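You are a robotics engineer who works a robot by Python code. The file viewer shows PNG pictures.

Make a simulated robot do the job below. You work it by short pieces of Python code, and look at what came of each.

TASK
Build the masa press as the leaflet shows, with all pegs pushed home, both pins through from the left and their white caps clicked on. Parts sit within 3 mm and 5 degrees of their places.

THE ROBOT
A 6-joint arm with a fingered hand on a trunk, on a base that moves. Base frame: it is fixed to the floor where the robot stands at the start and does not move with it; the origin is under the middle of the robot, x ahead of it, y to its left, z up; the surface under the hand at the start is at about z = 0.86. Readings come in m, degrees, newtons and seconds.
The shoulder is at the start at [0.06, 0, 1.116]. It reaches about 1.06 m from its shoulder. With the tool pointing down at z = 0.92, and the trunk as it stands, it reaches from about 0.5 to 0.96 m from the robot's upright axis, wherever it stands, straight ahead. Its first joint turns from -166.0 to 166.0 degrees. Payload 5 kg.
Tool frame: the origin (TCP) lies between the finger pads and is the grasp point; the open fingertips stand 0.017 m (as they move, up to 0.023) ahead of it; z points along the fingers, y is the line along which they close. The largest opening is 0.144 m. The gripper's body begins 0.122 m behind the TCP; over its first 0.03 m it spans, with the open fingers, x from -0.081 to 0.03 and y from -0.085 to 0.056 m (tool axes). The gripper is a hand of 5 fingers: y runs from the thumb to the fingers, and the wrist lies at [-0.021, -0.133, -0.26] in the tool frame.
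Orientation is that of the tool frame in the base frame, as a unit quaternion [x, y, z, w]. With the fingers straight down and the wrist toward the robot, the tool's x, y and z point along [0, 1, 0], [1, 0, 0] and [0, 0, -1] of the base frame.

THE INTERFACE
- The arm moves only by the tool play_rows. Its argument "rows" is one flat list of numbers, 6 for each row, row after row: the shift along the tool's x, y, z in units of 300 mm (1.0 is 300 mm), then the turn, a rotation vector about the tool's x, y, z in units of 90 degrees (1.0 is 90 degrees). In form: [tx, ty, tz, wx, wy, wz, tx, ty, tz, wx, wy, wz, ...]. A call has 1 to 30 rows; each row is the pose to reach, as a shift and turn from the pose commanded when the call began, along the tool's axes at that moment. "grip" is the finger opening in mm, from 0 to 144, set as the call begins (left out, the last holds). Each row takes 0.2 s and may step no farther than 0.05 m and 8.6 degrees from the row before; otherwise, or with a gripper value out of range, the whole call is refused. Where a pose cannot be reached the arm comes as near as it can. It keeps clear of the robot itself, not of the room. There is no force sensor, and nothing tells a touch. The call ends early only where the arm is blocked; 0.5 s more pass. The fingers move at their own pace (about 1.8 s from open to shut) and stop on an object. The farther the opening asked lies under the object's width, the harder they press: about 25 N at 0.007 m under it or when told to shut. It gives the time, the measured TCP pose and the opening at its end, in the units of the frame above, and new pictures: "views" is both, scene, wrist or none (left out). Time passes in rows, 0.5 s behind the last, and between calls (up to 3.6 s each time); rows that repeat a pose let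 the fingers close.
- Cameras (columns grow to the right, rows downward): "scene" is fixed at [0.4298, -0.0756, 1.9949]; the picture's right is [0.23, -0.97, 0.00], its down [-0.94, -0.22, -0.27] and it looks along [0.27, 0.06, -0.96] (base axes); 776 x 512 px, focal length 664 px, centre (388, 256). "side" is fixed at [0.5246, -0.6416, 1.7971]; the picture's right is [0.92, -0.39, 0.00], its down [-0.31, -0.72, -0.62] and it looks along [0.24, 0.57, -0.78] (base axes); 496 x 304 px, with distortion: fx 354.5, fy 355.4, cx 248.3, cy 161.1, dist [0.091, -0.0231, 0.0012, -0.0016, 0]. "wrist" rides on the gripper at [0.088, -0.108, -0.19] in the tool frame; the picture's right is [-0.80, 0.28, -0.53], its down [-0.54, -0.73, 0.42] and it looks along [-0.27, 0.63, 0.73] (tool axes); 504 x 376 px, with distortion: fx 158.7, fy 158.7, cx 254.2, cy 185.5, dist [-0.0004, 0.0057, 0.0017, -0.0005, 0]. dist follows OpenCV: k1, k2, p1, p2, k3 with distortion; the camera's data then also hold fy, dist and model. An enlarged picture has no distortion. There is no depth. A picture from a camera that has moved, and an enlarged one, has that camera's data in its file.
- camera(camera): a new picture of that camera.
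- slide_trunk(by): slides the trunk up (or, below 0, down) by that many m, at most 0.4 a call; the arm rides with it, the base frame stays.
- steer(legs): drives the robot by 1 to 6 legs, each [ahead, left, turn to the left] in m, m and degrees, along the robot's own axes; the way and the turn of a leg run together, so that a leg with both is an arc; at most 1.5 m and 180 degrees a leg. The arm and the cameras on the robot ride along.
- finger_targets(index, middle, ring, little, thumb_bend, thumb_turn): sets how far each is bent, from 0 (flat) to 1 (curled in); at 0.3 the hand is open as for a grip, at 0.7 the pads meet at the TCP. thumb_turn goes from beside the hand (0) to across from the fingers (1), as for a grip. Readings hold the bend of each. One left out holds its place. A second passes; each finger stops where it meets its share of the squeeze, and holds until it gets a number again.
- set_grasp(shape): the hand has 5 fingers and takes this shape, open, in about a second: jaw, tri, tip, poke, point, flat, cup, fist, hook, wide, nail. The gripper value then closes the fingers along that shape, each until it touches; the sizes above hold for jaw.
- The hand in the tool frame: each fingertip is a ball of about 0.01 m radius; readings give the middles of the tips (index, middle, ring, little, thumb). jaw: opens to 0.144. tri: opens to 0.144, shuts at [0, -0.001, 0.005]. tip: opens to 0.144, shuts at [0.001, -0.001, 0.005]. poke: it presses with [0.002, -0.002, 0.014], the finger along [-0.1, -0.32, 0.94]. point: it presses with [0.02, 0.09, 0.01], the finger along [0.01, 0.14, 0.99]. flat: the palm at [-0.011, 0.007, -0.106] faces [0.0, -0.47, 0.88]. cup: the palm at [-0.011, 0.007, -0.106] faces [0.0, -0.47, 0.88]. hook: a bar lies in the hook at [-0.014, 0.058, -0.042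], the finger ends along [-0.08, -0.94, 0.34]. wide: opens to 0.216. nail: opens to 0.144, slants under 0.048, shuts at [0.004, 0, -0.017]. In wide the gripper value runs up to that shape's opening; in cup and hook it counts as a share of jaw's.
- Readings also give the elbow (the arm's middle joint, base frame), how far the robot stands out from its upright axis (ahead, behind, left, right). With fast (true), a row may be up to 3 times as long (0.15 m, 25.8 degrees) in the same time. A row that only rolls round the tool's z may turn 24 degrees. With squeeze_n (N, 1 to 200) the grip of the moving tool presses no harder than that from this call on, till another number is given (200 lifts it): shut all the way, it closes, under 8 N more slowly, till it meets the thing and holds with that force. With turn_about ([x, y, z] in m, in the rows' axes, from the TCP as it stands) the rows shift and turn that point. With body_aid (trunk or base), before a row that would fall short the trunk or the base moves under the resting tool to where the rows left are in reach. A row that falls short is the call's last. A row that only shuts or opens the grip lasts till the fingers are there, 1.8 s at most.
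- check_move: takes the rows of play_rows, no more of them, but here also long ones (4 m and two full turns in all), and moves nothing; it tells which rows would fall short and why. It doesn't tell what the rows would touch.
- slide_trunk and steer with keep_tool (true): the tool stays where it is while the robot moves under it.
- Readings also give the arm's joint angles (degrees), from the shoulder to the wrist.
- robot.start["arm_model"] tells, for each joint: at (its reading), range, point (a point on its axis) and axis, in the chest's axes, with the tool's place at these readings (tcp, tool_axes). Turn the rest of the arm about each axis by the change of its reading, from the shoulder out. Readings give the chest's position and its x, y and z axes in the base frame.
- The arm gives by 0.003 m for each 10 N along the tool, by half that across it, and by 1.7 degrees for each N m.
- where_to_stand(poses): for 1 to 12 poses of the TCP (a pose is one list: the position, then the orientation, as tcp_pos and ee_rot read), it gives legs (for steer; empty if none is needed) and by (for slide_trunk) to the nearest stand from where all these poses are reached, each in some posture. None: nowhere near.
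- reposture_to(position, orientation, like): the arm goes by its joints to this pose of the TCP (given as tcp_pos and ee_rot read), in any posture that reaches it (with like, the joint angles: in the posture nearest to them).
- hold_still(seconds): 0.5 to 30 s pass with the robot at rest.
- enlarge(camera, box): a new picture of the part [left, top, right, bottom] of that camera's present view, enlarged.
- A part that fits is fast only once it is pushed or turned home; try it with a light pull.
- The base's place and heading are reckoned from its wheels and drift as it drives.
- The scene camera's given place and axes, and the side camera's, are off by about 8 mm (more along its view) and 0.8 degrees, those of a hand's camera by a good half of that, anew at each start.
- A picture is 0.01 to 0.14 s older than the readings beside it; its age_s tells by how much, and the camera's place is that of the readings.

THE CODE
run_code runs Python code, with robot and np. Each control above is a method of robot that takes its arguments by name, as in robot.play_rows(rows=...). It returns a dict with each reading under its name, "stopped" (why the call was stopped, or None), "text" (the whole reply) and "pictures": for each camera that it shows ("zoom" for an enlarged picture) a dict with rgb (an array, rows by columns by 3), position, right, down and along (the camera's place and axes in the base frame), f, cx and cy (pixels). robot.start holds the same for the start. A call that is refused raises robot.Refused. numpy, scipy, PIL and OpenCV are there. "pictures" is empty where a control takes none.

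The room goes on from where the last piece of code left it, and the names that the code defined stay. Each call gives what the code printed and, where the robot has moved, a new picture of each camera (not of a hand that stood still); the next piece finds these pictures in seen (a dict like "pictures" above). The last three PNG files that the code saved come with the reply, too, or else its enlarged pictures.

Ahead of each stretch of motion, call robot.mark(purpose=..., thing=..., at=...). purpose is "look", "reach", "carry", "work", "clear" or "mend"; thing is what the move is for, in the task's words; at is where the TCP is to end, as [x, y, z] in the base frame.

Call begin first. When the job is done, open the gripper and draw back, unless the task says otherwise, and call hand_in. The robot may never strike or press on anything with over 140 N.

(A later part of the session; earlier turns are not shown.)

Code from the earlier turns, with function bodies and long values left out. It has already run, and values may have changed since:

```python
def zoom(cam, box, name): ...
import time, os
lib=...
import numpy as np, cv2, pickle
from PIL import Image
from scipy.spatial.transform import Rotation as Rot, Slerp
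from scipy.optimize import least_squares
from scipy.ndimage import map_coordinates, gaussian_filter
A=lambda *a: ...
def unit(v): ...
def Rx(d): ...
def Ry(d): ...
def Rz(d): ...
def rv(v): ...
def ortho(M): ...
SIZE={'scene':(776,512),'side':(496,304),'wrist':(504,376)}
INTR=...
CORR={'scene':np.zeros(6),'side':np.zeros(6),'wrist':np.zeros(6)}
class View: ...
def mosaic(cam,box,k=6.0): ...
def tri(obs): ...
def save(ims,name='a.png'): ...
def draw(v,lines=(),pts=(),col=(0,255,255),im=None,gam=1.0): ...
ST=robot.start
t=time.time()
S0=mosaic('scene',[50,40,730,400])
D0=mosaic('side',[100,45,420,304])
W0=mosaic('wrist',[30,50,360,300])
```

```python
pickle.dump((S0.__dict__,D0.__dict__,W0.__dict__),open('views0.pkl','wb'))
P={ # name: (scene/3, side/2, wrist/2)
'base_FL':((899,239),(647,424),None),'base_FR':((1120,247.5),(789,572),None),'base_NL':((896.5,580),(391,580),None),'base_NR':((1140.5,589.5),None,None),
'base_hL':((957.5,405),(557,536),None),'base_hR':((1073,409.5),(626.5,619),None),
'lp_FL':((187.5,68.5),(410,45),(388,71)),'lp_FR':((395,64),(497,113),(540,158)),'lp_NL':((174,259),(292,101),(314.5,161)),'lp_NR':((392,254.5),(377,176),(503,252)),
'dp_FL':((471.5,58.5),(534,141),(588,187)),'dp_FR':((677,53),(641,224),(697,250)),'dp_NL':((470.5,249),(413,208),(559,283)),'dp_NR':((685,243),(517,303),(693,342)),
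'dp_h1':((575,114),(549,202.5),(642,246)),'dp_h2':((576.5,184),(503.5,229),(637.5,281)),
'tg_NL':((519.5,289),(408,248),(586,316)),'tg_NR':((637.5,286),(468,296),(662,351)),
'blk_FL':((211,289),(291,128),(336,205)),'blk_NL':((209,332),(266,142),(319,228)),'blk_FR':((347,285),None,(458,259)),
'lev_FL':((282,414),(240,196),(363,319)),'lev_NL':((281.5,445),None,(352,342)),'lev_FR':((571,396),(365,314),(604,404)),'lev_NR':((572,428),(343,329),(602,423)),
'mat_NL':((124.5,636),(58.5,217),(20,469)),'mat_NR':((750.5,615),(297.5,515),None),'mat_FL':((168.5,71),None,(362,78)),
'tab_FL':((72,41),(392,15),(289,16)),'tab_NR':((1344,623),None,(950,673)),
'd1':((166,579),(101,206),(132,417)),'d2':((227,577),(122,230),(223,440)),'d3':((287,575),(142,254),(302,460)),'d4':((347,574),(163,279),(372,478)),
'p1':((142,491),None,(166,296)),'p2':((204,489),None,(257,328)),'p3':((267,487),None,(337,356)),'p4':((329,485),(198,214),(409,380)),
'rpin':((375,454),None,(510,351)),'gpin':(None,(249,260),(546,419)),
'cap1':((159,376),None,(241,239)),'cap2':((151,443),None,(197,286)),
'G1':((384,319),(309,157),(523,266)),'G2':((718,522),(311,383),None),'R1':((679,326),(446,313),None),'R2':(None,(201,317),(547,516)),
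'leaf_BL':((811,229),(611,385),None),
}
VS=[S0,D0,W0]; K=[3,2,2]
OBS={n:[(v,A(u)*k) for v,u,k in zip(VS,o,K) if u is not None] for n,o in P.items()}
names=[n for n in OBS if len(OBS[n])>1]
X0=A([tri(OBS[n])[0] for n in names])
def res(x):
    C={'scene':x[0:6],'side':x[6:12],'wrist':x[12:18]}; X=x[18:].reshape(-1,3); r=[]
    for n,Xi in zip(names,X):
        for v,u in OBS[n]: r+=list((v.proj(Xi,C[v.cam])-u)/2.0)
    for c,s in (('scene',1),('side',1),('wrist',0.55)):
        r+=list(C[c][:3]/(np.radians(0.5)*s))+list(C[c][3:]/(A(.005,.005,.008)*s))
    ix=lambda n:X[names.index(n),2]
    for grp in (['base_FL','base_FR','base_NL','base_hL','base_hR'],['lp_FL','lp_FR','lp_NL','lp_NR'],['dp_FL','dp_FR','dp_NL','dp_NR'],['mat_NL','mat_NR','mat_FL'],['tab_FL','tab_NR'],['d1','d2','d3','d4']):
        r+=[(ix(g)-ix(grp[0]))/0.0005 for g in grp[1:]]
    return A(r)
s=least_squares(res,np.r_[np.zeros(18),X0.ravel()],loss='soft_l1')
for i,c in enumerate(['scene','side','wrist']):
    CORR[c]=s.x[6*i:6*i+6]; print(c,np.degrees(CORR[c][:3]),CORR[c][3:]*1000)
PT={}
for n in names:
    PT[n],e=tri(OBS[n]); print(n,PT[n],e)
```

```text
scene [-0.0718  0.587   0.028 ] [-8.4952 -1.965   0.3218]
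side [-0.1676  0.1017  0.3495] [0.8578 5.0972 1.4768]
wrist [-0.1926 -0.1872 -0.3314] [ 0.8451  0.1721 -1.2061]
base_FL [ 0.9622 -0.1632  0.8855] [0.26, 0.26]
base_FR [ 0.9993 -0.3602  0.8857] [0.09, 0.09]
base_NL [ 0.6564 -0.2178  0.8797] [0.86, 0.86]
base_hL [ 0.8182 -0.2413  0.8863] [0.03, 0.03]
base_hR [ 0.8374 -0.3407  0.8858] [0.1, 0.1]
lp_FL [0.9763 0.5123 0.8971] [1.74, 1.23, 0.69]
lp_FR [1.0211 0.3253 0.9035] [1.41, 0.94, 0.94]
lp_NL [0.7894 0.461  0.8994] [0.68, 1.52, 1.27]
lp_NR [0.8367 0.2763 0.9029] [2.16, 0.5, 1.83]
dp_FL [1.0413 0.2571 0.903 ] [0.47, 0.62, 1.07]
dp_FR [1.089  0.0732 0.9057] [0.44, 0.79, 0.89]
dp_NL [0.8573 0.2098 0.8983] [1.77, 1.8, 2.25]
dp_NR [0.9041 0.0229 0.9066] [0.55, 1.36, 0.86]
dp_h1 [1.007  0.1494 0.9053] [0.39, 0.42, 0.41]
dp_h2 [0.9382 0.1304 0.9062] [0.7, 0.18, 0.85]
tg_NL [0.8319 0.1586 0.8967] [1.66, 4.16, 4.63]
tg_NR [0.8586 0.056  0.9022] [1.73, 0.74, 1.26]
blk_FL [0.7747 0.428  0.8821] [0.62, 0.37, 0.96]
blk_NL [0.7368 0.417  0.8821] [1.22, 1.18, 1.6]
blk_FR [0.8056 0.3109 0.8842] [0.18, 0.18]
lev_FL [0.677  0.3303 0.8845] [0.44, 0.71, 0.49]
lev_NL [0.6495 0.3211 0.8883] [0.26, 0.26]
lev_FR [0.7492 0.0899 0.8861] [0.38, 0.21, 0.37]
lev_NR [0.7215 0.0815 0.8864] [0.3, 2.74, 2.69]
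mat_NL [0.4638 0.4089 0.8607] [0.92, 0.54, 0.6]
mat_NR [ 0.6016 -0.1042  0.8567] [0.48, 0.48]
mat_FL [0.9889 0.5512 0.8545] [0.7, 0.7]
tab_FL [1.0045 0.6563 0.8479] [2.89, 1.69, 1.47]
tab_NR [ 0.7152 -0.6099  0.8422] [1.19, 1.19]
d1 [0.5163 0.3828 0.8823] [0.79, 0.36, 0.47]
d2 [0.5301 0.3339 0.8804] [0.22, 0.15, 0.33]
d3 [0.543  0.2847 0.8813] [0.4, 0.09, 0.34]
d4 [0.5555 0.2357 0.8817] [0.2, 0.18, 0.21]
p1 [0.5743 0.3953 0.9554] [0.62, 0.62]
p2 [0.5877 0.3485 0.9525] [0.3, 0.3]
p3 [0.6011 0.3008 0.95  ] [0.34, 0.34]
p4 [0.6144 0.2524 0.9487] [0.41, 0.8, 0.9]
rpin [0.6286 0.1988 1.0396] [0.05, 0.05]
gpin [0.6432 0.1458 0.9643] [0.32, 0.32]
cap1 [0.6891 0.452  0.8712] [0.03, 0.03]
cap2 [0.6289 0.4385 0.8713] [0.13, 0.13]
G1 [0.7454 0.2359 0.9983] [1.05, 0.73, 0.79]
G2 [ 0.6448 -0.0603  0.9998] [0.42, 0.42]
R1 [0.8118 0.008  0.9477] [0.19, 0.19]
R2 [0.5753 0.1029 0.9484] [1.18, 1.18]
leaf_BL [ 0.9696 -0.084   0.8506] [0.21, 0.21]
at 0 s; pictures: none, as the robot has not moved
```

```python
lib2 = r'''
class Box:
    def __init__(s,c,R,h,n=9,skip=(),edges=True): s.c=A(c); s.R=R; s.h=A(h); s.n=n; s.skip=skip; s.edges=edges
    def samples(s,cam):
        if not s.edges: return np.zeros((0,3)),np.zeros((0,3)),np.zeros(0,bool)
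        P=[];T=[];V=[]; cl=(cam-s.c)@s.R; t=np.linspace(-0.85,0.85,s.n)
        for a in range(3):
            b,c=(a+1)%3,(a+2)%3
            for sb in(-1,1):
                for sc in(-1,1):
                    if ('bot' in s.skip and ((b==2 and sb<0) or (c==2 and sc<0))) or ('top' in s.skip and ((b==2 and sb>0) or (c==2 and sc>0))) or ('vert' in s.skip and a==2): continue
                    q=np.zeros((s.n,3)); q[:,a]=t*s.h[a]; q[:,b]=sb*s.h[b]; q[:,c]=sc*s.h[c]
                    P.append(q@s.R.T+s.c); T.append(np.tile(s.R[:,a],(s.n,1))); V.append(np.full(s.n,(cl[b]*sb>s.h[b]) or (cl[c]*sc>s.h[c])))
        return np.vstack(P),np.vstack(T),np.concatenate(V)
    def hit(s,X,cam,eps=0.0006):
        o=(X-s.c)@s.R; d=(cam-X)@s.R; h=np.maximum(s.h-eps,1e-5); d=np.where(np.abs(d)<1e-12,1e-12,d)
        t1=(-h-o)/d; t2=(h-o)/d
        tn=np.minimum(t1,t2).max(1); tf=np.maximum(t1,t2).min(1)
        return (tn<tf)&(tf>0)&(tn<1)
def perp(a):
    u=unit(np.cross(a,[0.31,0.57,0.76])); return u,np.cross(a,u)
class Cyl:
    def __init__(s,p,a,r,L,n=8,ends=(1,1),ch=0.0,edges=True,sil=True,lim=(0.08,0.92)): s.p=A(p); s.a=unit(a); s.r=r; s.L=L; s.n=n; s.ends=ends; s.ch=ch; s.edges=edges; s.sil=sil; s.lim=lim
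    def samples(s,cam):
        P=[np.zeros((0,3))];T=[np.zeros((0,3))];V=[np.zeros(0,bool)]
        if s.edges:
            w=cam-s.p; wa=w@s.a; w=w-wa*s.a; D=np.linalg.norm(w); w=w/D; n=np.cross(s.a,w); c=min(s.r/D,0.999); sn=np.sqrt(1-c*c)
            t=np.linspace(s.lim[0],s.lim[1],s.n)[:,None]*s.L
            if s.sil:
                for sg in(-1,1):
                    P.append(s.p+t*s.a+s.r*(c*w+sg*sn*n)); T.append(np.tile(s.a,(s.n,1))); V.append(np.ones(s.n,bool))
            th=np.linspace(0,2*np.pi,20,endpoint=False)[:,None]+0.157; rad=np.cos(th)*w+np.sin(th)*n; tan=-np.sin(th)*w+np.cos(th)*n
            for e,(z,sg) in enumerate(((0,-1),(s.L,1))):
                if not s.ends[e]: continue
                face=(wa-z)*sg>0; front=np.cos(th[:,0])>c
                if s.ch>0:
                    q=s.p+z*s.a+(s.r-s.ch)*rad; q2=s.p+(z-sg*s.ch)*s.a+s.r*rad
                    cf=((cam-q)*(rad+sg*s.a)).sum(1)>0
                    P+= [q,q2]; T+=[tan,tan]; V+=[cf!=face, cf!=front]
                else:
                    P.append(s.p+z*s.a+s.r*rad); T.append(tan); V.append((front|face) if s.ends[e]==1 else (front!=face))
        return np.vstack(P),np.vstack(T),np.concatenate(V)
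    def hit(s,X,cam,eps=0.0006):
        o=X-s.p; d=cam-X; oa=o@s.a; da=d@s.a; op=o-oa[:,None]*s.a; dp=d-da[:,None]*s.a; r=s.r-eps-s.ch*0.5
        a=(dp*dp).sum(1)+1e-15; b=(op*dp).sum(1); c=(op*op).sum(1)-r*r; di=b*b-a*c; ok=di>0; q=np.sqrt(np.maximum(di,0))
        da=np.where(np.abs(da)<1e-12,1e-12,da); u1=(eps-oa)/da; u2=(s.L-eps-oa)/da
        tn=np.maximum((-b-q)/a,np.minimum(u1,u2)); tf=np.minimum((-b+q)/a,np.maximum(u1,u2))
        return ok&(tn<tf)&(tf>0)&(tn<1)
class Loop:
    def __init__(s,P,T,n=None): s.P=P; s.T=T; s.nrm=n
    def samples(s,cam): return s.P,s.T,(np.ones(len(s.P),bool) if s.nrm is None else ((cam-s.P)@s.nrm>0.08*np.linalg.norm(cam-s.P,axis=1)))
    def hit(s,X,cam): return np.zeros(len(X),bool)
def Circ(c,u,v,r,n=16):
    th=np.linspace(0,2*np.pi,n,endpoint=False)[:,None]; return Loop(A(c)+r*(np.cos(th)*u+np.sin(th)*v),-np.sin(th)*u+np.cos(th)*v,np.cross(u,v))
def Rect(c,u,v,a,b,n=4):
    t=np.linspace(-.7,.7,n)[:,None]; c=A(c)
    return Loop(np.vstack([c+t*a*u+b*v,c+t*a*u-b*v,c+t*b*v+a*u,c+t*b*v-a*u]),np.vstack([np.tile(u,(2*n,1)),np.tile(v,(2*n,1))]),np.cross(u,v))
def Seg(a,b,n=10):
    a=A(a);b=A(b); return Loop(a+np.linspace(0.03,.97,n)[:,None]*(b-a),np.tile(unit(b-a),(n,1)))
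def allsamp(prims,cam):
    o=[p.samples(cam) for p in prims]
    return np.vstack([a[0] for a in o]),np.vstack([a[1] for a in o]),np.concatenate([a[2] for a in o])
def vis_samples(v,prims,corr=None):
    cam=v.pose(corr)[0]; P,T,V=allsamp(prims,cam); V=V.copy()
    for p in prims: V&=~p.hit(P,cam)
    u=v.proj(P,corr); H,W=v.rgb.shape[:2]; V&=(u[:,0]>6)&(u[:,0]<W-6)&(u[:,1]>6)&(u[:,1]<H-6)&((P-cam)@v.R0[:,2]>0.02)
    for poly in getattr(v,'masks',[]):
        V&=A([cv2.pointPolygonTest(A(poly).astype(np.float32),(float(a),float(b)),False)<0 for a,b in u])>0
    return P,T,V,u
def find_edges(v,prims,w,corr=None,thr=2.5):
    P,T,V,u=vis_samples(v,prims,corr); idx=np.where(V)[0]
    if not hasattr(v,'g'): v.g=cv2.GaussianBlur(v.rgb,(0,0),0.6)
    u=u[idx]; t=v.proj(P[idx]+T[idx]*1e-4,corr)-u; t/=np.linalg.norm(t,axis=1)[:,None]+1e-12; n=np.stack([-t[:,1],t[:,0]],1)
    s=np.arange(-w-1,w+1.01,0.5); k=A(-2,-1,0,1,2)
    G=u[:,None,None]+s[None,:,None,None]*n[:,None,None]+k[None,None,:,None]*t[:,None,None]-0.5
    if len(idx)==0: return idx,u,n,np.zeros(0)
    pr=np.stack([map_coordinates(v.g[...,c],[G[...,1],G[...,0]],order=1,mode='nearest',output=float) for c in range(3)],-1).mean(2)
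    g=np.linalg.norm(pr[:,2:]-pr[:,:-2],axis=2); s=s[1:-1]
    pk=np.zeros_like(g,bool); pk[:,1:-1]=(g[:,1:-1]>=g[:,2:])&(g[:,1:-1]>=g[:,:-2])
    j=(g*pk*np.exp(-0.5*(s/(w*0.7))**2)).argmax(1); j=np.clip(j,1,len(s)-2); r=np.arange(len(j))
    a,b,c=g[r,j-1],g[r,j],g[r,j+1]; off=s[j]+0.25*(a-c)/np.minimum(a-2*b+c,-1e-6)
    ok=(b>thr)&pk[r,j]
    return idx[ok],(u+off[:,None]*n)[ok],n[ok],np.minimum(b[ok]/10,1)
def fit(model,par,free,views,ws=(8,4,2.5),cams=(),prior=None,verbose=True,sd=False):
    """model(par,view)->prims; prior: {name:(mean,sigma)}"""
    par=dict(par); free=list(free); nf=len(free); prior=prior or {}
    x=np.r_[[par[k] for k in free],np.concatenate([CORR[c] for c in cams]) if cams else []]
    def unpack(x):
        p=dict(par); p.update(zip(free,x[:nf])); C=dict(CORR)
        for i,c in enumerate(cams): C[c]=x[nf+6*i:nf+6*i+6]
        return p,C
    for w in ws:
        p,C=unpack(x); E=[find_edges(v,model(p,v),w,C[v.cam]) for v in views]
        def res(x,split=False):
            p,C=unpack(x); r=[]
            for v,(idx,q,n,wt) in zip(views,E):
                P=allsamp(model(p,v),v.pose(C[v.cam])[0])[0][idx]
                r.append(((v.proj(P,C[v.cam])-q)*n).sum(1)*(1 if split else wt))
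            if split: return r
            r.append(A([(p[k]-m)/s for k,(m,s) in prior.items()]))
            for c in cams:
                s=0.55 if c=='wrist' else 1
                r.append(np.r_[C[c][:3]/(np.radians(0.5)*s),C[c][3:]/(A(.005,.005,.008)*s)])
            return np.concatenate(r)
        r0=res(x); J=np.stack([(res(x+np.eye(len(x))[i]*1e-6)-r0)/1e-6 for i in range(len(x))],1)
        ne=sum(len(e[0]) for e in E); dx=np.zeros(len(x)); sc=max(w/4,0.6)
        for it in range(15):
            r=r0+J@dx; W=1/(1+(r/sc)**2); W[ne:]=1
            H=J.T@(J*W[:,None]); dx=-np.linalg.solve(H+np.eye(len(x))*1e-3,J.T@(W*r0))
        x=x+dx
    p,C=unpack(x)
    for c in cams: CORR[c]=C[c]
    if verbose: print('fit',[(v.cam,len(r),round(float(np.median(np.abs(r))),2) if len(r) else None) for v,r in zip(views,res(x,True))])
    if sd: return p,dict(zip(free,np.sqrt(np.diag(np.linalg.inv(H+np.eye(len(x))*1e-3)))))
    return p
def overlay(v,prims,gam=1.0,col=(0,255,255)):
    P,T,V,u=vis_samples(v,prims); im=(255*(v.rgb/255.)**gam).astype(np.uint8)
    for a in u[V]: cv2.circle(im,tuple(int(x) for x in np.round((a-0.5)*16)),16,col,-1,cv2.LINE_AA,4)
    return im
def show(p,keys=None): print({k:round(float(p[k]),4) for k in (keys or p)})
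EX,EY,EZ=np.eye(3)
'''
open('lib2.py','w').write(lib2); exec(lib2)
def zb(x,y,yaw,z0,z1,a,b,**k): return Box([x,y,(z0+z1)/2],Rz(yaw),[a/2,b/2,(z1-z0)/2],**k)
def base_prims(p):
    R=Rz(p['b_yaw']); u,v=R[:,0],R[:,1]; c=A(p['b_x'],p['b_y'],p['b_top'])
    o=[zb(p['b_x'],p['b_y'],p['b_yaw'],p['tz'],p['b_top'],p['b_L'],p['b_W'],n=14)]
    for s in(-1,1):
        o+=[Rect(c+u*p['g_u']+s*v*p['g_v'],u,v,p['m_a']/2,p['m_b']/2),Rect(c+u*p['r_u']+s*v*p['r_v'],u,v,p['m_a']/2,p['m_b']/2),Circ(c+u*p['d_u']+s*v*p['d_v'],u,v,p['d_r'])]
    return o
def world0(p,v=None):
    o=base_prims(p)
    o+=[zb(p['lp_x'],p['lp_y'],p['lp_yaw'],p['lp_z0'],p['lp_z1'],p['lp_L'],p['lp_W'],n=12)]
    R=Rz(p['dp_yaw']); u,w=R[:,0],R[:,1]; c=A(p['dp_x'],p['dp_y'],p['dp_z1'])
    o+=[zb(p['dp_x'],p['dp_y'],p['dp_yaw'],p['dp_z0'],p['dp_z1'],p['dp_L'],p['dp_W'],n=12),Circ(c+u*p['dp_h1'],u,w,p['d_r']),Circ(c+u*p['dp_h2'],u,w,p['d_r'])]
    t=c-u*(p['dp_L']+p['tg_L'])/2; o+=[zb(t[0],t[1],p['dp_yaw'],p['tg_z0'],p['tg_z1'],p['tg_L'],p['tg_W'],n=6)]
    o+=[zb(p['k_x'],p['k_y'],p['k_yaw'],p['mz'],p['k_z1'],p['k_L'],p['k_W'],n=7),zb(p['l_x'],p['l_y'],p['l_yaw'],p['mz'],p['l_z1'],p['l_L'],p['l_W'],n=14)]
    o+=[zb(p['m_x'],p['m_y'],p['m_yaw'],p['tz'],p['mz'],p['m_L'],p['m_W'],n=20)]
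    return o
def rect_from(FL,FR,NL):
    FL,FR,NL=PT[FL],PT[FR],PT[NL]; c=(FR+NL)/2; d=FR-FL
    return c[0],c[1],np.degrees(np.arctan2(d[1],d[0]))+90,np.linalg.norm((FL-NL)[:2]),np.linalg.norm(d[:2])
PAR=dict(tz=0.850,mz=0.854,b_top=0.885,lp_z0=0.883,lp_z1=0.902,dp_z0=0.883,dp_z1=0.905,tg_z0=0.88,tg_z1=0.905,k_z1=0.883,l_z1=0.885)
for pre,tr in (('b',('base_FL','base_FR','base_NL')),('lp',('lp_FL','lp_FR','lp_NL')),('dp',('dp_FL','dp_FR','dp_NL')),('k',('blk_FL','blk_FR','blk_NL')),('l',('lev_FL','lev_FR','lev_NL'))):
    for k,val in zip(('x','y','yaw','L','W'),rect_from(*tr)): PAR[pre+'_'+k]=val
a,b,c=PT['mat_NL'],PT['mat_NR'],PT['mat_FL']
PAR.update(m_x=(b+c)[0]/2,m_y=(b+c)[1]/2,m_yaw=15.1,m_L=np.linalg.norm(c-a),m_W=np.linalg.norm(b-a))
Rb=Rz(PAR['b_yaw']); cb=A(PAR['b_x'],PAR['b_y'],0.885)
for n,u in dict(g1=(965,258),g2=(993,297),g3=(1028,260),g4=(1057,300),r1=(927,519),r2=(957,562),r3=(1081,524),r4=(1112,569),h1=(957.5,405),h2=(1073,409.5)).items(): print(n,(S0.onz(A(u)*3,0.885)-cb)@Rb)
show(PAR)
```

```text
g1 [0.1392 0.0391 0.    ]
g2 [0.1025 0.0147 0.    ]
g3 [ 0.1398 -0.018   0.    ]
g4 [ 0.1021 -0.0427  0.    ]
r1 [-0.1034  0.0763  0.    ]
r2 [-0.1396  0.0513  0.    ]
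r3 [-0.1023 -0.0554  0.    ]
r4 [-0.1401 -0.08    0.    ]
h1 [-0.0003  0.0484  0.    ]
h2 [-0.0001 -0.0528  0.    ]
{'tz': 0.85, 'mz': 0.854, 'b_top': 0.885, 'lp_z0': 0.883, 'lp_z1': 0.902, 'dp_z0': 0.883, 'dp_z1': 0.905, 'tg_z0': 0.88, 'tg_z1': 0.905, 'k_z1': 0.883, 'l_z1': 0.885, 'b_x': 0.8279, 'b_y': -0.289, 'b_yaw': 10.6671, 'b_L': 0.3106, 'b_W': 0.2005, 'lp_x': 0.9053, 'lp_y': 0.3932, 'lp_yaw': 13.4888, 'lp_L': 0.1938, 'lp_W': 0.1923, 'dp_x': 0.9732, 'dp_y': 0.1415, 'dp_yaw': 14.5386, 'dp_L': 0.19, 'dp_W': 0.1899, 'k_x': 0.7712, 'k_y': 0.364, 'k_yaw': 14.8021, 'k_L': 0.0395, 'k_W': 0.1211, 'l_x': 0.6993, 'l_y': 0.2055, 'l_yaw': 16.7222, 'l_L': 0.029, 'l_W': 0.251, 'm_x': 0.7953, 'm_y': 0.2235, 'm_yaw': 15.1, 'm_L': 0.544, 'm_W': 0.5312}
at 0 s; pictures: none, as the robot has not moved
```

```python
PAR.update(b_x=0.8285,b_y=-0.2905,g_u=0.121,g_v=0.0285,r_u=-0.121,r_v=0.066,m_a=0.037,m_b=0.0245,d_u=0,d_v=0.0505,d_r=0.0065,dp_h1=0.035,dp_h2=-0.035,tg_L=0.04,tg_W=0.105,lp_yaw=14.3,lp_L=0.19,lp_W=0.19)
S0.masks=[A([(330,720),(345,620),(385,480),(480,425),(590,470),(575,570),(480,720)])*3, A([(120,470),(400,430),(400,610),(120,610)])*3, A([(680,495),(750,495),(750,580),(680,580)])*3,A([(358,303),(415,303),(440,390),(385,390)])*3]
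D0.masks=[A([(0,30),(130,50),(235,130),(235,230),(0,260)])*2,A([(290,148),(330,148),(340,260),(300,260)])*2,A([(610,385),(750,135),(950,250),(950,660)])*2]
W0.masks=[A([(655,390),(800,280),(984,330),(984,749),(545,749),(550,690),(660,570),(690,450)])*2,A([(500,250),(550,265),(500,360),(460,345)])*2]
free=[k for k in PAR]
PAR=fit(world0,PAR,free,[S0,D0,W0],ws=(14,10,7,5,3,2.5),cams=('scene','side','wrist'))
show(PAR)
for c in CORR: print(c,np.degrees(CORR[c][:3]),CORR[c][3:]*1000)
for v,k,n in ((S0,1/3,'a'),(D0,1/2,'b'),(W0,1/2,'c')):
    w=v.crop([0,0,v.rgb.shape[1],v.rgb.shape[0]],k); save(overlay(w,world0(PAR)),n+'.png')
```

```text
fit [('scene', 749, 0.25), ('side', 730, 0.15), ('wrist', 501, 0.19)]
{'tz': 0.8516, 'mz': 0.861, 'b_top': 0.8909, 'lp_z0': 0.8835, 'lp_z1': 0.905, 'dp_z0': 0.8835, 'dp_z1': 0.9092, 'tg_z0': 0.8835, 'tg_z1': 0.909, 'k_z1': 0.8847, 'l_z1': 0.8889, 'b_x': 0.8288, 'b_y': -0.2926, 'b_yaw': 10.8401, 'b_L': 0.3112, 'b_W': 0.2006, 'lp_x': 0.906, 'lp_y': 0.39, 'lp_yaw': 14.9916, 'lp_L': 0.1905, 'lp_W': 0.1906, 'dp_x': 0.974, 'dp_y': 0.1375, 'dp_yaw': 15.0433, 'dp_L': 0.1905, 'dp_W': 0.1908, 'k_x': 0.7733, 'k_y': 0.3613, 'k_yaw': 15.2394, 'k_L': 0.0398, 'k_W': 0.1203, 'l_x': 0.7009, 'l_y': 0.2028, 'l_yaw': 16.8096, 'l_L': 0.0297, 'l_W': 0.2509, 'm_x': 0.7954, 'm_y': 0.2195, 'm_yaw': 15.0147, 'm_L': 0.5419, 'm_W': 0.5322, 'g_u': 0.1204, 'g_v': 0.0281, 'r_u': -0.1207, 'r_v': 0.0654, 'm_a': 0.0375, 'm_b': 0.0254, 'd_u': -0.0001, 'd_v': 0.0503, 'd_r': 0.0065, 'dp_h1': 0.0351, 'dp_h2': -0.0353, 'tg_L': 0.0413, 'tg_W': 0.1043}
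scene [ 0.0246  0.6176 -0.019 ] [-6.157  -1.8696  0.3556]
side [-0.0869  0.2205  0.201 ] [0.4452 5.9453 1.4842]
wrist [-0.0502  0.1035 -0.3749] [ 1.2392 -0.2983 -1.2429]
at 0 s; pictures: a.png, b.png, c.png
```

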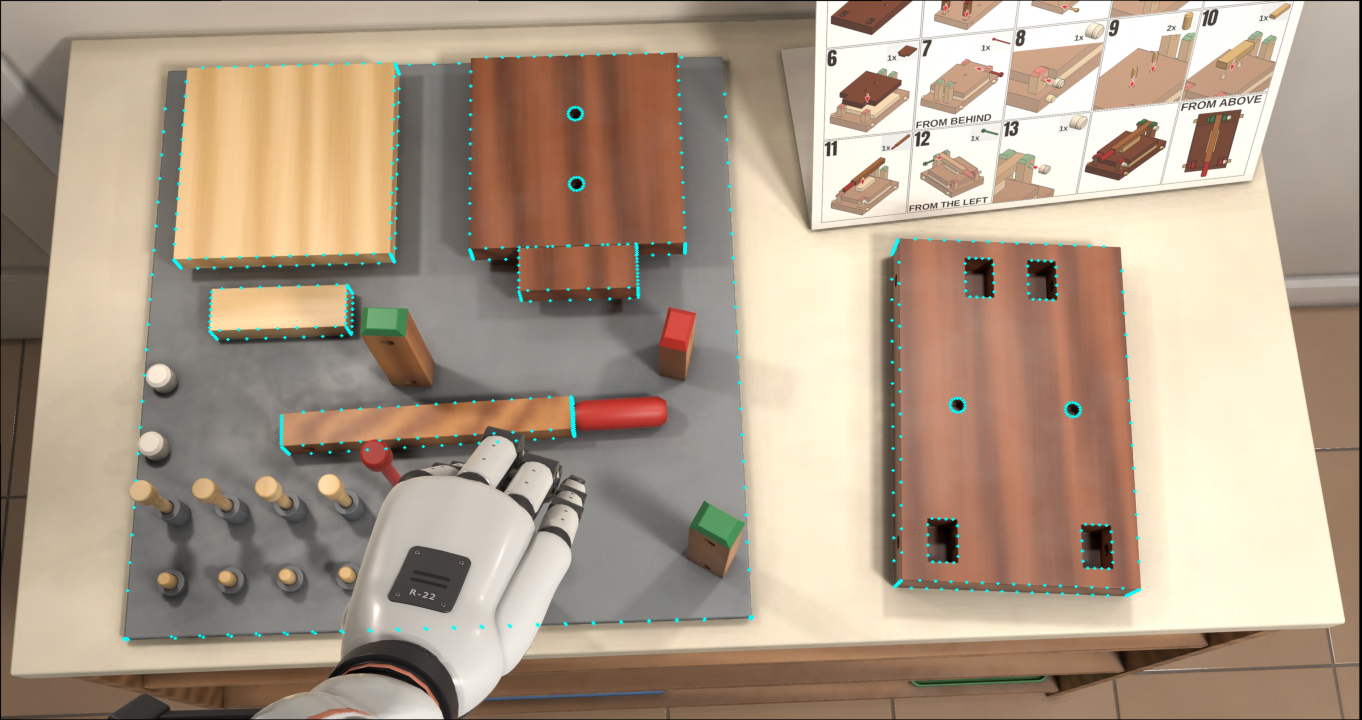

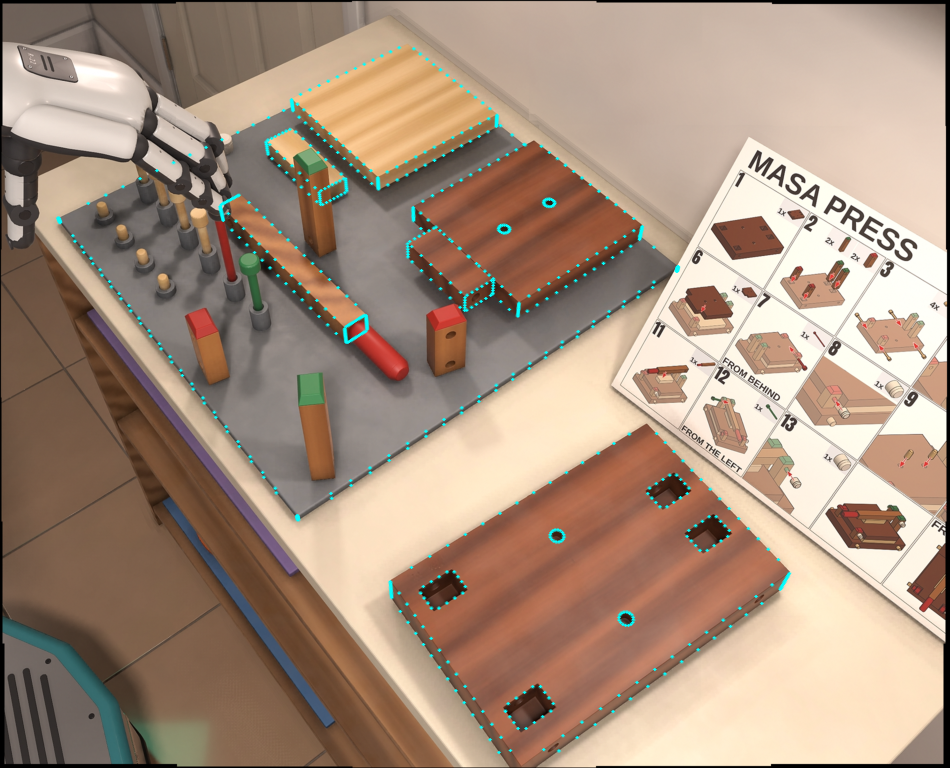

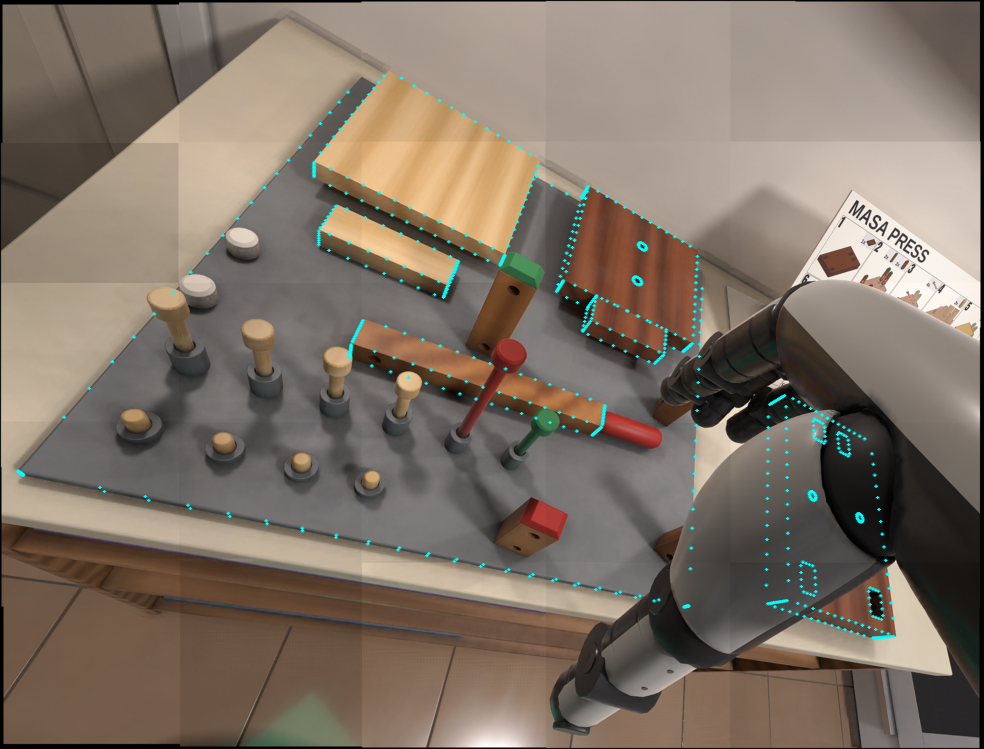

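```python
for n in names: PT[n],e=tri(OBS[n])
save([v.around(PT['G1']-[0,0,0.06],0.08,430) for v in (S0,D0,W0)],'a.png')
save([S0.around(PT['R1']-[0,0,0.04],0.06,430),D0.around(PT['R1']-[0,0,0.04],0.06,430),W0.around(PT['R2']-[0,0,0.04],0.06,430)],'b.png')
save([W0.around(PT['p2']-[0,0,0.045],0.07,430),W0.around(PT['rpin']-[0,0,0.08],0.11,430),D0.around(PT['gpin']-[0,0,0.04],0.08,430)],'c.png')
for n in ['G1','G2','R1','R2','p1','p2','p3','p4','d1','d2','d3','d4','rpin','gpin','cap1','cap2']: print(n,PT[n])
```

```text
G1 [0.7468 0.2338 1.0002]
G2 [ 0.6463 -0.0628  1.0028]
R1 [0.8127 0.0054 0.9514]
R2 [0.5773 0.1014 0.9496]
p1 [0.5758 0.3923 0.9577]
p2 [0.5895 0.3461 0.9539]
p3 [0.6033 0.2988 0.9506]
p4 [0.6162 0.2503 0.9502]
d1 [0.5183 0.3799 0.8841]
d2 [0.5322 0.3312 0.8821]
d3 [0.545  0.2822 0.8828]
d4 [0.5576 0.2334 0.8831]
rpin [0.631  0.1971 1.0394]
gpin [0.645  0.1443 0.9657]
cap1 [0.6906 0.4488 0.8738]
cap2 [0.6305 0.4351 0.8742]
at 0 s; pictures: a.png, b.png, c.png
```

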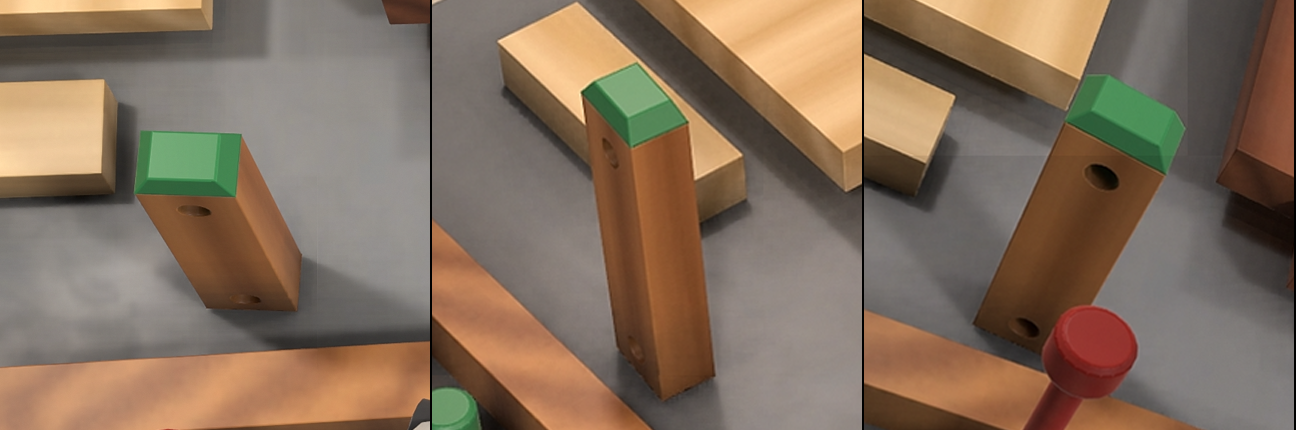

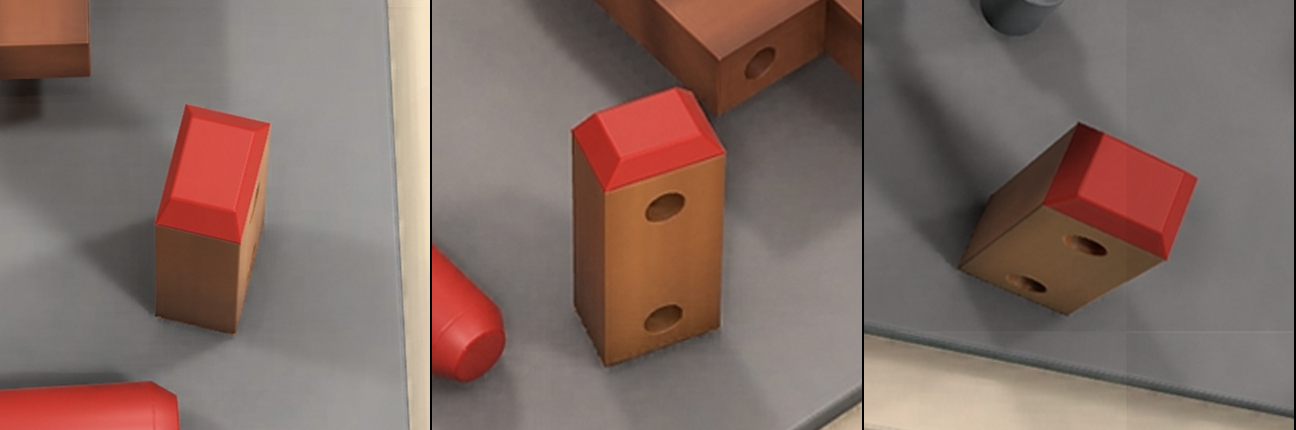

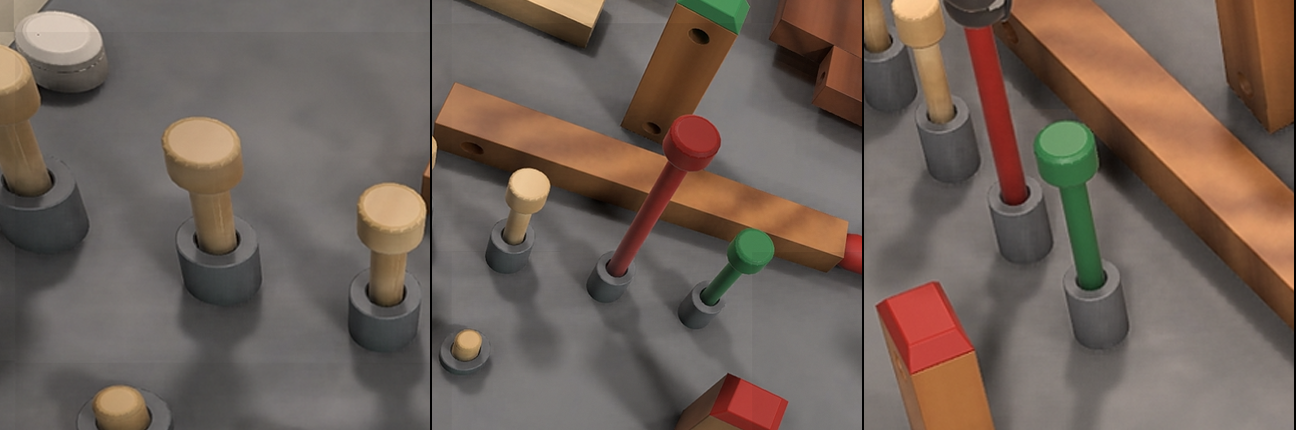

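```python
lib3=r'''
def post_prims(p,kind,c,R):
    """c: centre of the foot, R: x along the wide side, y along the holes"""
    H=p[kind+'_H']; u,v,w=R.T; c=A(c)
    o=[Box(c+w*H/2,R,[p['po_a']/2,p['po_b']/2,H/2],n=7),Rect(c+w*(H+p['po_c']),u,v,p['po_ta']/2,p['po_tb']/2),Box(c+w*(H+p['po_c']/2),R,[p['po_ta']/2+.001,p['po_tb']/2+.001,p['po_c']/2],edges=False)]
    for h in (p['po_h0'],p[kind+'_h1']):
        o+=[Circ(c+w*h+v*p['po_b']/2,w,u,p['po_r'],12),Circ(c+w*h-v*p['po_b']/2,u,w,p['po_r'],12)]
    return o
def peg_prims(p,kind,top,a):
    """top: middle of the head's outer face, a: from head to tip"""
    a=unit(a); top=A(top); hl=p[kind+'_hl']
    return [Cyl(top,a,p[kind+'_hr'],hl,n=4,ends=(1,2),ch=0.0015,lim=(.2,.8)),Cyl(top+a*hl,a,p[kind+'_r'],p[kind+'_L']-hl,n=14,ends=(0,1),ch=0.0012)]
def dowel_prims(p,top,a): return [Cyl(top,a,p['dw_r'],p['dw_L'],n=8,ch=0.0012)]
def cap_prims(p,top,a): return [Cyl(top,a,p['cp_r'],p['cp_L'],n=6,ch=0.002,lim=(.2,.8))]
'''
open('lib3.py','w').write(lib3); exec(lib3)
PAR.update(po_a=0.036,po_b=0.024,po_c=0.008,po_ta=0.024,po_tb=0.018,po_h0=0.014,po_r=0.0065,G_H=0.132,R_H=0.082,G_h1=0.116,R_h1=0.068)
for n,yaw in (('G1',102),('G2',75),('R1',0),('R2',85)): PAR.update({n+'_x':PT[n][0],n+'_y':PT[n][1],n+'_yaw':yaw})
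def w_posts(p,v=None): return sum([post_prims(p,n[0],[p[n+'_x'],p[n+'_y'],p['mz']],Rz(p[n+'_yaw'])) for n in ('G1','G2','R1','R2')],[])
S0.masks=[A([(330,720),(345,620),(385,480),(480,425),(590,470),(575,570),(480,720)])*3]
D0.masks=[A([(0,30),(130,50),(235,130),(235,210),(190,215),(120,180),(40,260),(0,260)])*2]
W0.masks=[A([(655,390),(800,280),(984,330),(984,749),(545,749),(550,690),(660,570),(690,450)])*2]
fr=[n+s for n in ('G1','G2','R1','R2') for s in ('_x','_y','_yaw')]
PAR=fit(w_posts,PAR,fr,[S0,D0,W0],ws=(14,10,7,5))
fr+=['po_a','po_b','po_c','po_ta','po_tb','po_h0','po_r','G_H','R_H','G_h1','R_h1']
PAR=fit(w_posts,PAR,fr,[S0,D0,W0],ws=(7,5,3,2.5)); show(PAR,fr)
def ov(vs,prims,name,gam=1.0): save([overlay(v,prims,gam) for v in vs],name)
ov([v.around(PT['G1']-[0,0,0.06],0.08,330) for v in (S0,D0)]+[v.around(PT['G2']-[0,0,0.06],0.08,330) for v in (S0,D0)],w_posts(PAR),'a.png')
ov([v.around(PT['R1']-[0,0,0.04],0.06,330) for v in (S0,D0)]+[v.around(PT['R2']-[0,0,0.04],0.06,330) for v in (W0,D0)],w_posts(PAR),'b.png')
```

```text
fit [('scene', 280, 0.54), ('side', 361, 0.68), ('wrist', 219, 0.76)]
fit [('scene', 279, 0.3), ('side', 360, 0.38), ('wrist', 217, 0.38)]
{'G1_x': 0.7471, 'G1_y': 0.2334, 'G1_yaw': 100.8855, 'G2_x': 0.6455, 'G2_y': -0.0628, 'G2_yaw': 73.5079, 'R1_x': 0.8137, 'R1_y': 0.0065, 'R1_yaw': -0.6713, 'R2_x': 0.5766, 'R2_y': 0.1002, 'R2_yaw': 95.0939, 'po_a': 0.0357, 'po_b': 0.0237, 'po_c': 0.0081, 'po_ta': 0.0235, 'po_tb': 0.0178, 'po_h0': 0.0145, 'po_r': 0.0058, 'G_H': 0.1325, 'R_H': 0.0803, 'G_h1': 0.1163, 'R_h1': 0.0654}
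at 0 s; pictures: a.png, b.png
```

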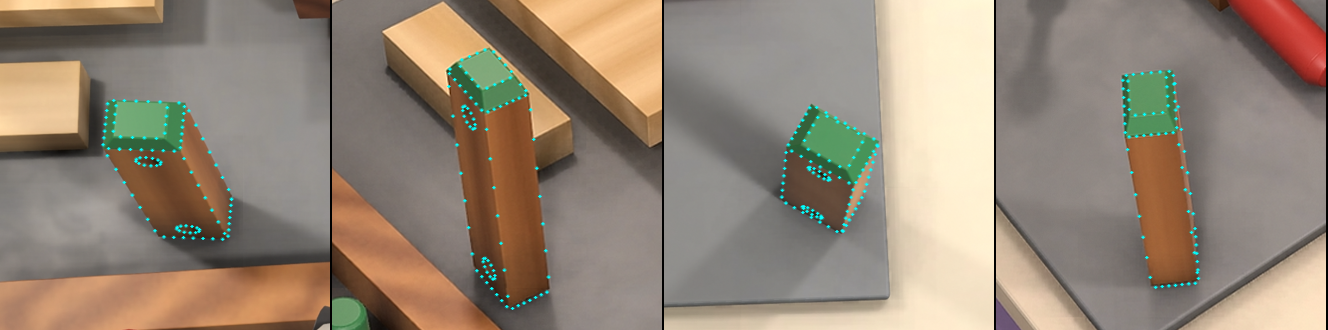

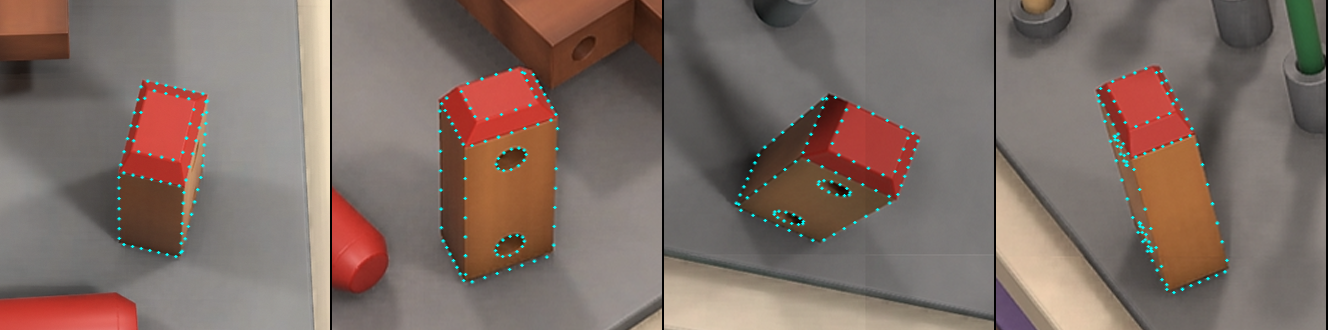

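```python
PAR.update(pg_hl=0.016,pg_hr=0.0095,pg_r=0.005,pg_L=0.089,rp_hl=0.014,rp_hr=0.011,rp_r=0.005,rp_L=0.178,gp_hl=0.014,gp_hr=0.011,gp_r=0.005,gp_L=0.104,dw_r=0.006,dw_L=0.022,cp_r=0.011,cp_L=0.016,ho_r=0.0105,ho_h=0.026,hd_r=0.0115,hd_h=0.007,ho_ri=0.0065)
SM=['p1','p2','p3','p4','rpin','gpin','d1','d2','d3','d4','cap1','cap2']
for n in SM: PAR.update({n+'_x':PT[n][0],n+'_y':PT[n][1]})
PAR.update(pg_z=0.9505,rp_z=1.040,gp_z=0.966,dw_z=0.883,cp_z=0.876)
for n,u in (('p1',(142,491)),('p2',(204,489)),('p3',(267,487)),('p4',(329,485))): PAR[n+'_x'],PAR[n+'_y'],_=S0.onz(A(u)*3,0.9505)
def w_small(p,v=None):
    o=[]
    for n in SM:
        x,y=p[n+'_x'],p[n+'_y']
        if n[0]=='c': o+=cap_prims(p,[x,y,p['cp_z']],-EZ)
        elif n[0]=='d': o+=dowel_prims(p,[x,y,p['dw_z']],-EZ)+[Cyl([x,y,p['mz']],EZ,p['hd_r'],p['hd_h'],n=2,ends=(0,1))]
        else:
            k={'p':'pg','r':'rp','g':'gp'}[n[0]]
            o+=peg_prims(p,k,[x,y,p[k+'_z']],-EZ)+[Cyl([x,y,p['mz']],EZ,p['ho_r'],p['ho_h'],n=4)]
    return o
fr=[n+s for n in SM for s in ('_x','_y')]+['pg_z','rp_z','gp_z','dw_z','cp_z']
PAR=fit(w_small,PAR,fr,[S0,D0,W0],ws=(10,7,5))
fr+=['pg_hl','pg_hr','pg_r','rp_hl','rp_hr','rp_r','gp_hl','gp_hr','gp_r','dw_r','cp_r','cp_L','ho_r','ho_h','hd_r','hd_h']
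PAR=fit(w_small,PAR,fr,[S0,D0,W0],ws=(8,6,5,3,2.5)); show(PAR,fr)
ov([W0.around(PT['p2']-[0,0,0.06],0.10,650),W0.around(PT['rpin']-[0,0,0.12],0.11,650)],w_small(PAR),'a.png')
ov([S0.around(PT['p2']-[0,0,0.06],0.12,650),D0.around(PT['rpin']-[0,0,0.12],0.13,650)],w_small(PAR),'b.png')
save([W0.around(PT['cap2'],0.025,400),S0.around(PT['cap2'],0.025,400),W0.around(PT['d2'],0.025,400)],'c.png')
```

```text
fit [('scene', 586, 0.83), ('side', 482, 0.91), ('wrist', 739, 0.73)]
fit [('scene', 569, 0.27), ('side', 464, 0.31), ('wrist', 725, 0.26)]
{'p1_x': 0.5768, 'p1_y': 0.3956, 'p2_x': 0.5898, 'p2_y': 0.347, 'p3_x': 0.6029, 'p3_y': 0.2983, 'p4_x': 0.6159, 'p4_y': 0.2497, 'rpin_x': 0.6305, 'rpin_y': 0.1964, 'gpin_x': 0.6446, 'gpin_y': 0.1429, 'd1_x': 0.5184, 'd1_y': 0.3798, 'd2_x': 0.5314, 'd2_y': 0.3312, 'd3_x': 0.5444, 'd3_y': 0.2826, 'd4_x': 0.5575, 'd4_y': 0.234, 'cap1_x': 0.6898, 'cap1_y': 0.4471, 'cap2_x': 0.6292, 'cap2_y': 0.4333, 'pg_z': 0.9528, 'rp_z': 1.0424, 'gp_z': 0.9677, 'dw_z': 0.8864, 'cp_z': 0.8801, 'pg_hl': 0.0178, 'pg_hr': 0.009, 'pg_r': 0.005, 'rp_hl': 0.0152, 'rp_hr': 0.0108, 'rp_r': 0.005, 'gp_hl': 0.0145, 'gp_hr': 0.0111, 'gp_r': 0.0049, 'dw_r': 0.006, 'cp_r': 0.011, 'cp_L': 0.0207, 'ho_r': 0.0107, 'ho_h': 0.0293, 'hd_r': 0.0111, 'hd_h': 0.0088}
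at 0 s; pictures: a.png, b.png, c.png
```

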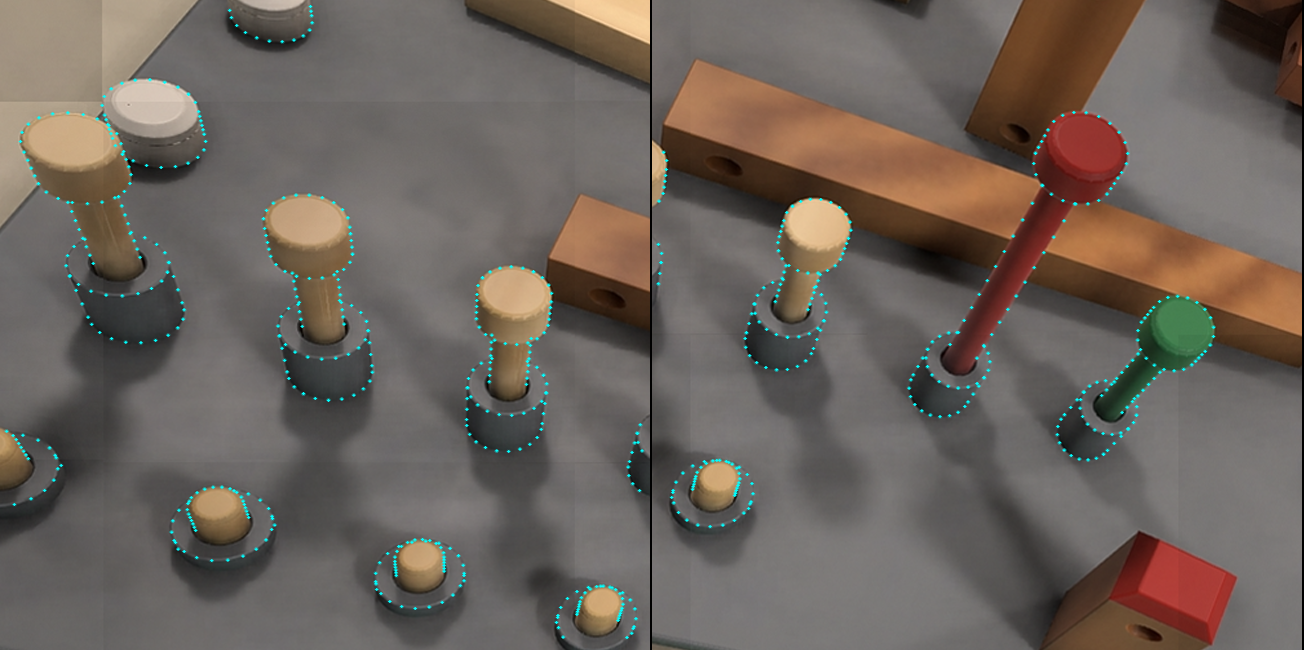

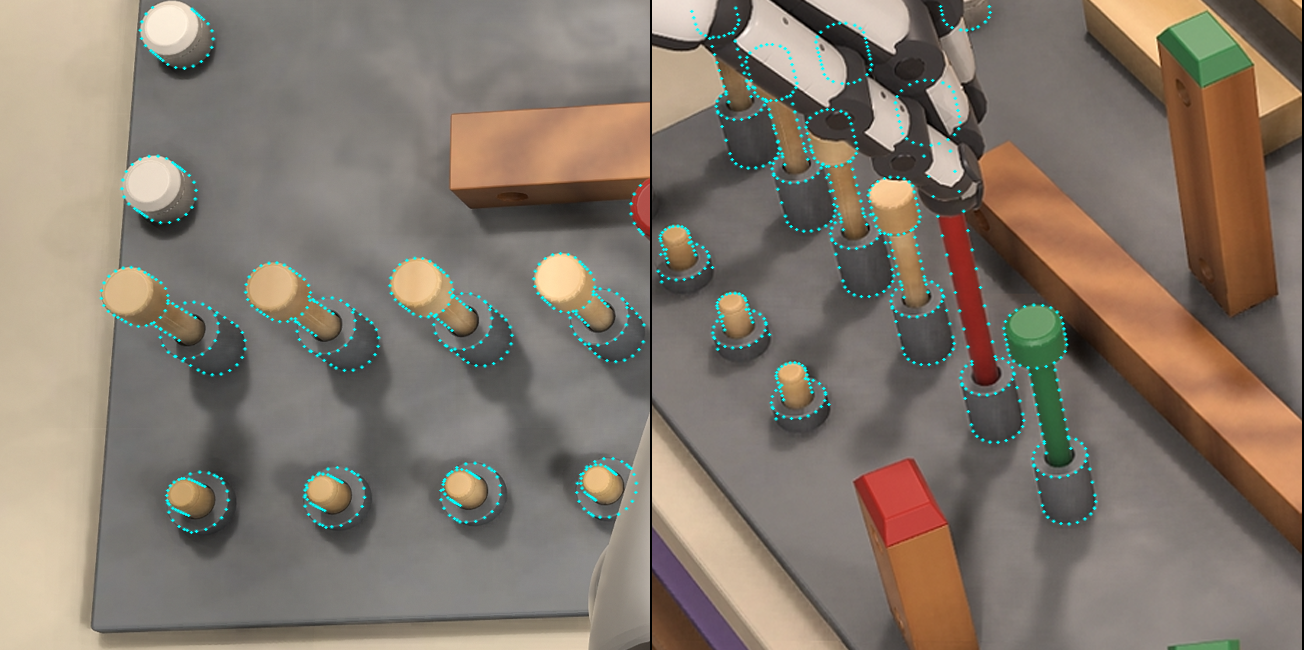

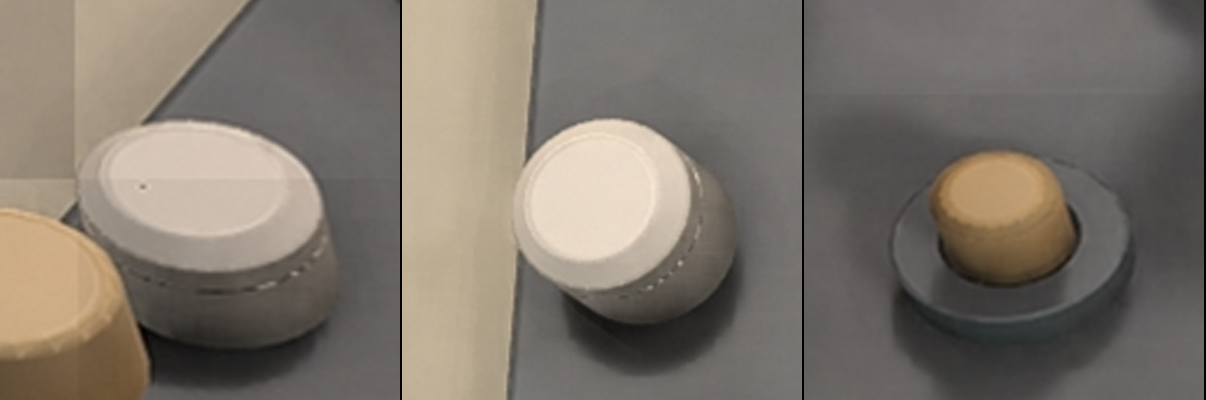

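```python
def bpt(u,v,z,p=None):
    p=p or PAR; R=Rz(p['b_yaw']); return A(p['b_x'],p['b_y'],0)+R@A(u,v,0)+A(0,0,z)
Rb=Rz(PAR['b_yaw'])
vs=[S0.around(bpt(-0.12,0.1,0.872),0.04,330),S0.around(bpt(0.12,0.1,0.872),0.04,330),D0.around(bpt(-0.12,-0.1,0.872),0.04,330),D0.around(bpt(0.12,-0.1,0.872),0.04,330)]
save([draw(v,gam=0.6) for v in vs],'a.png')
vs2=[S0.around(bpt(-0.12,-0.065,0.872),0.04,330),S0.around(bpt(0.12,-0.03,0.872),0.04,330),D0.around(bpt(-0.12,-0.065,0.88),0.04,330),D0.around(bpt(0,-0.05,0.885),0.04,330)]
save([draw(v,gam=0.5) for v in vs2],'b.png')
vs3=[D0.around(PT['tg_NR'],0.05,330),W0.around(PT['tg_NL'],0.05,330),W0.around(PT['lev_NL'],0.05,330),S0.around(PT['lev_NR']+[0.03,-0.04,0],0.06,330)]
save([draw(v,gam=0.6) for v in vs3],'c.png')
```

```text
at 0 s; pictures: a.png, b.png, c.png
```

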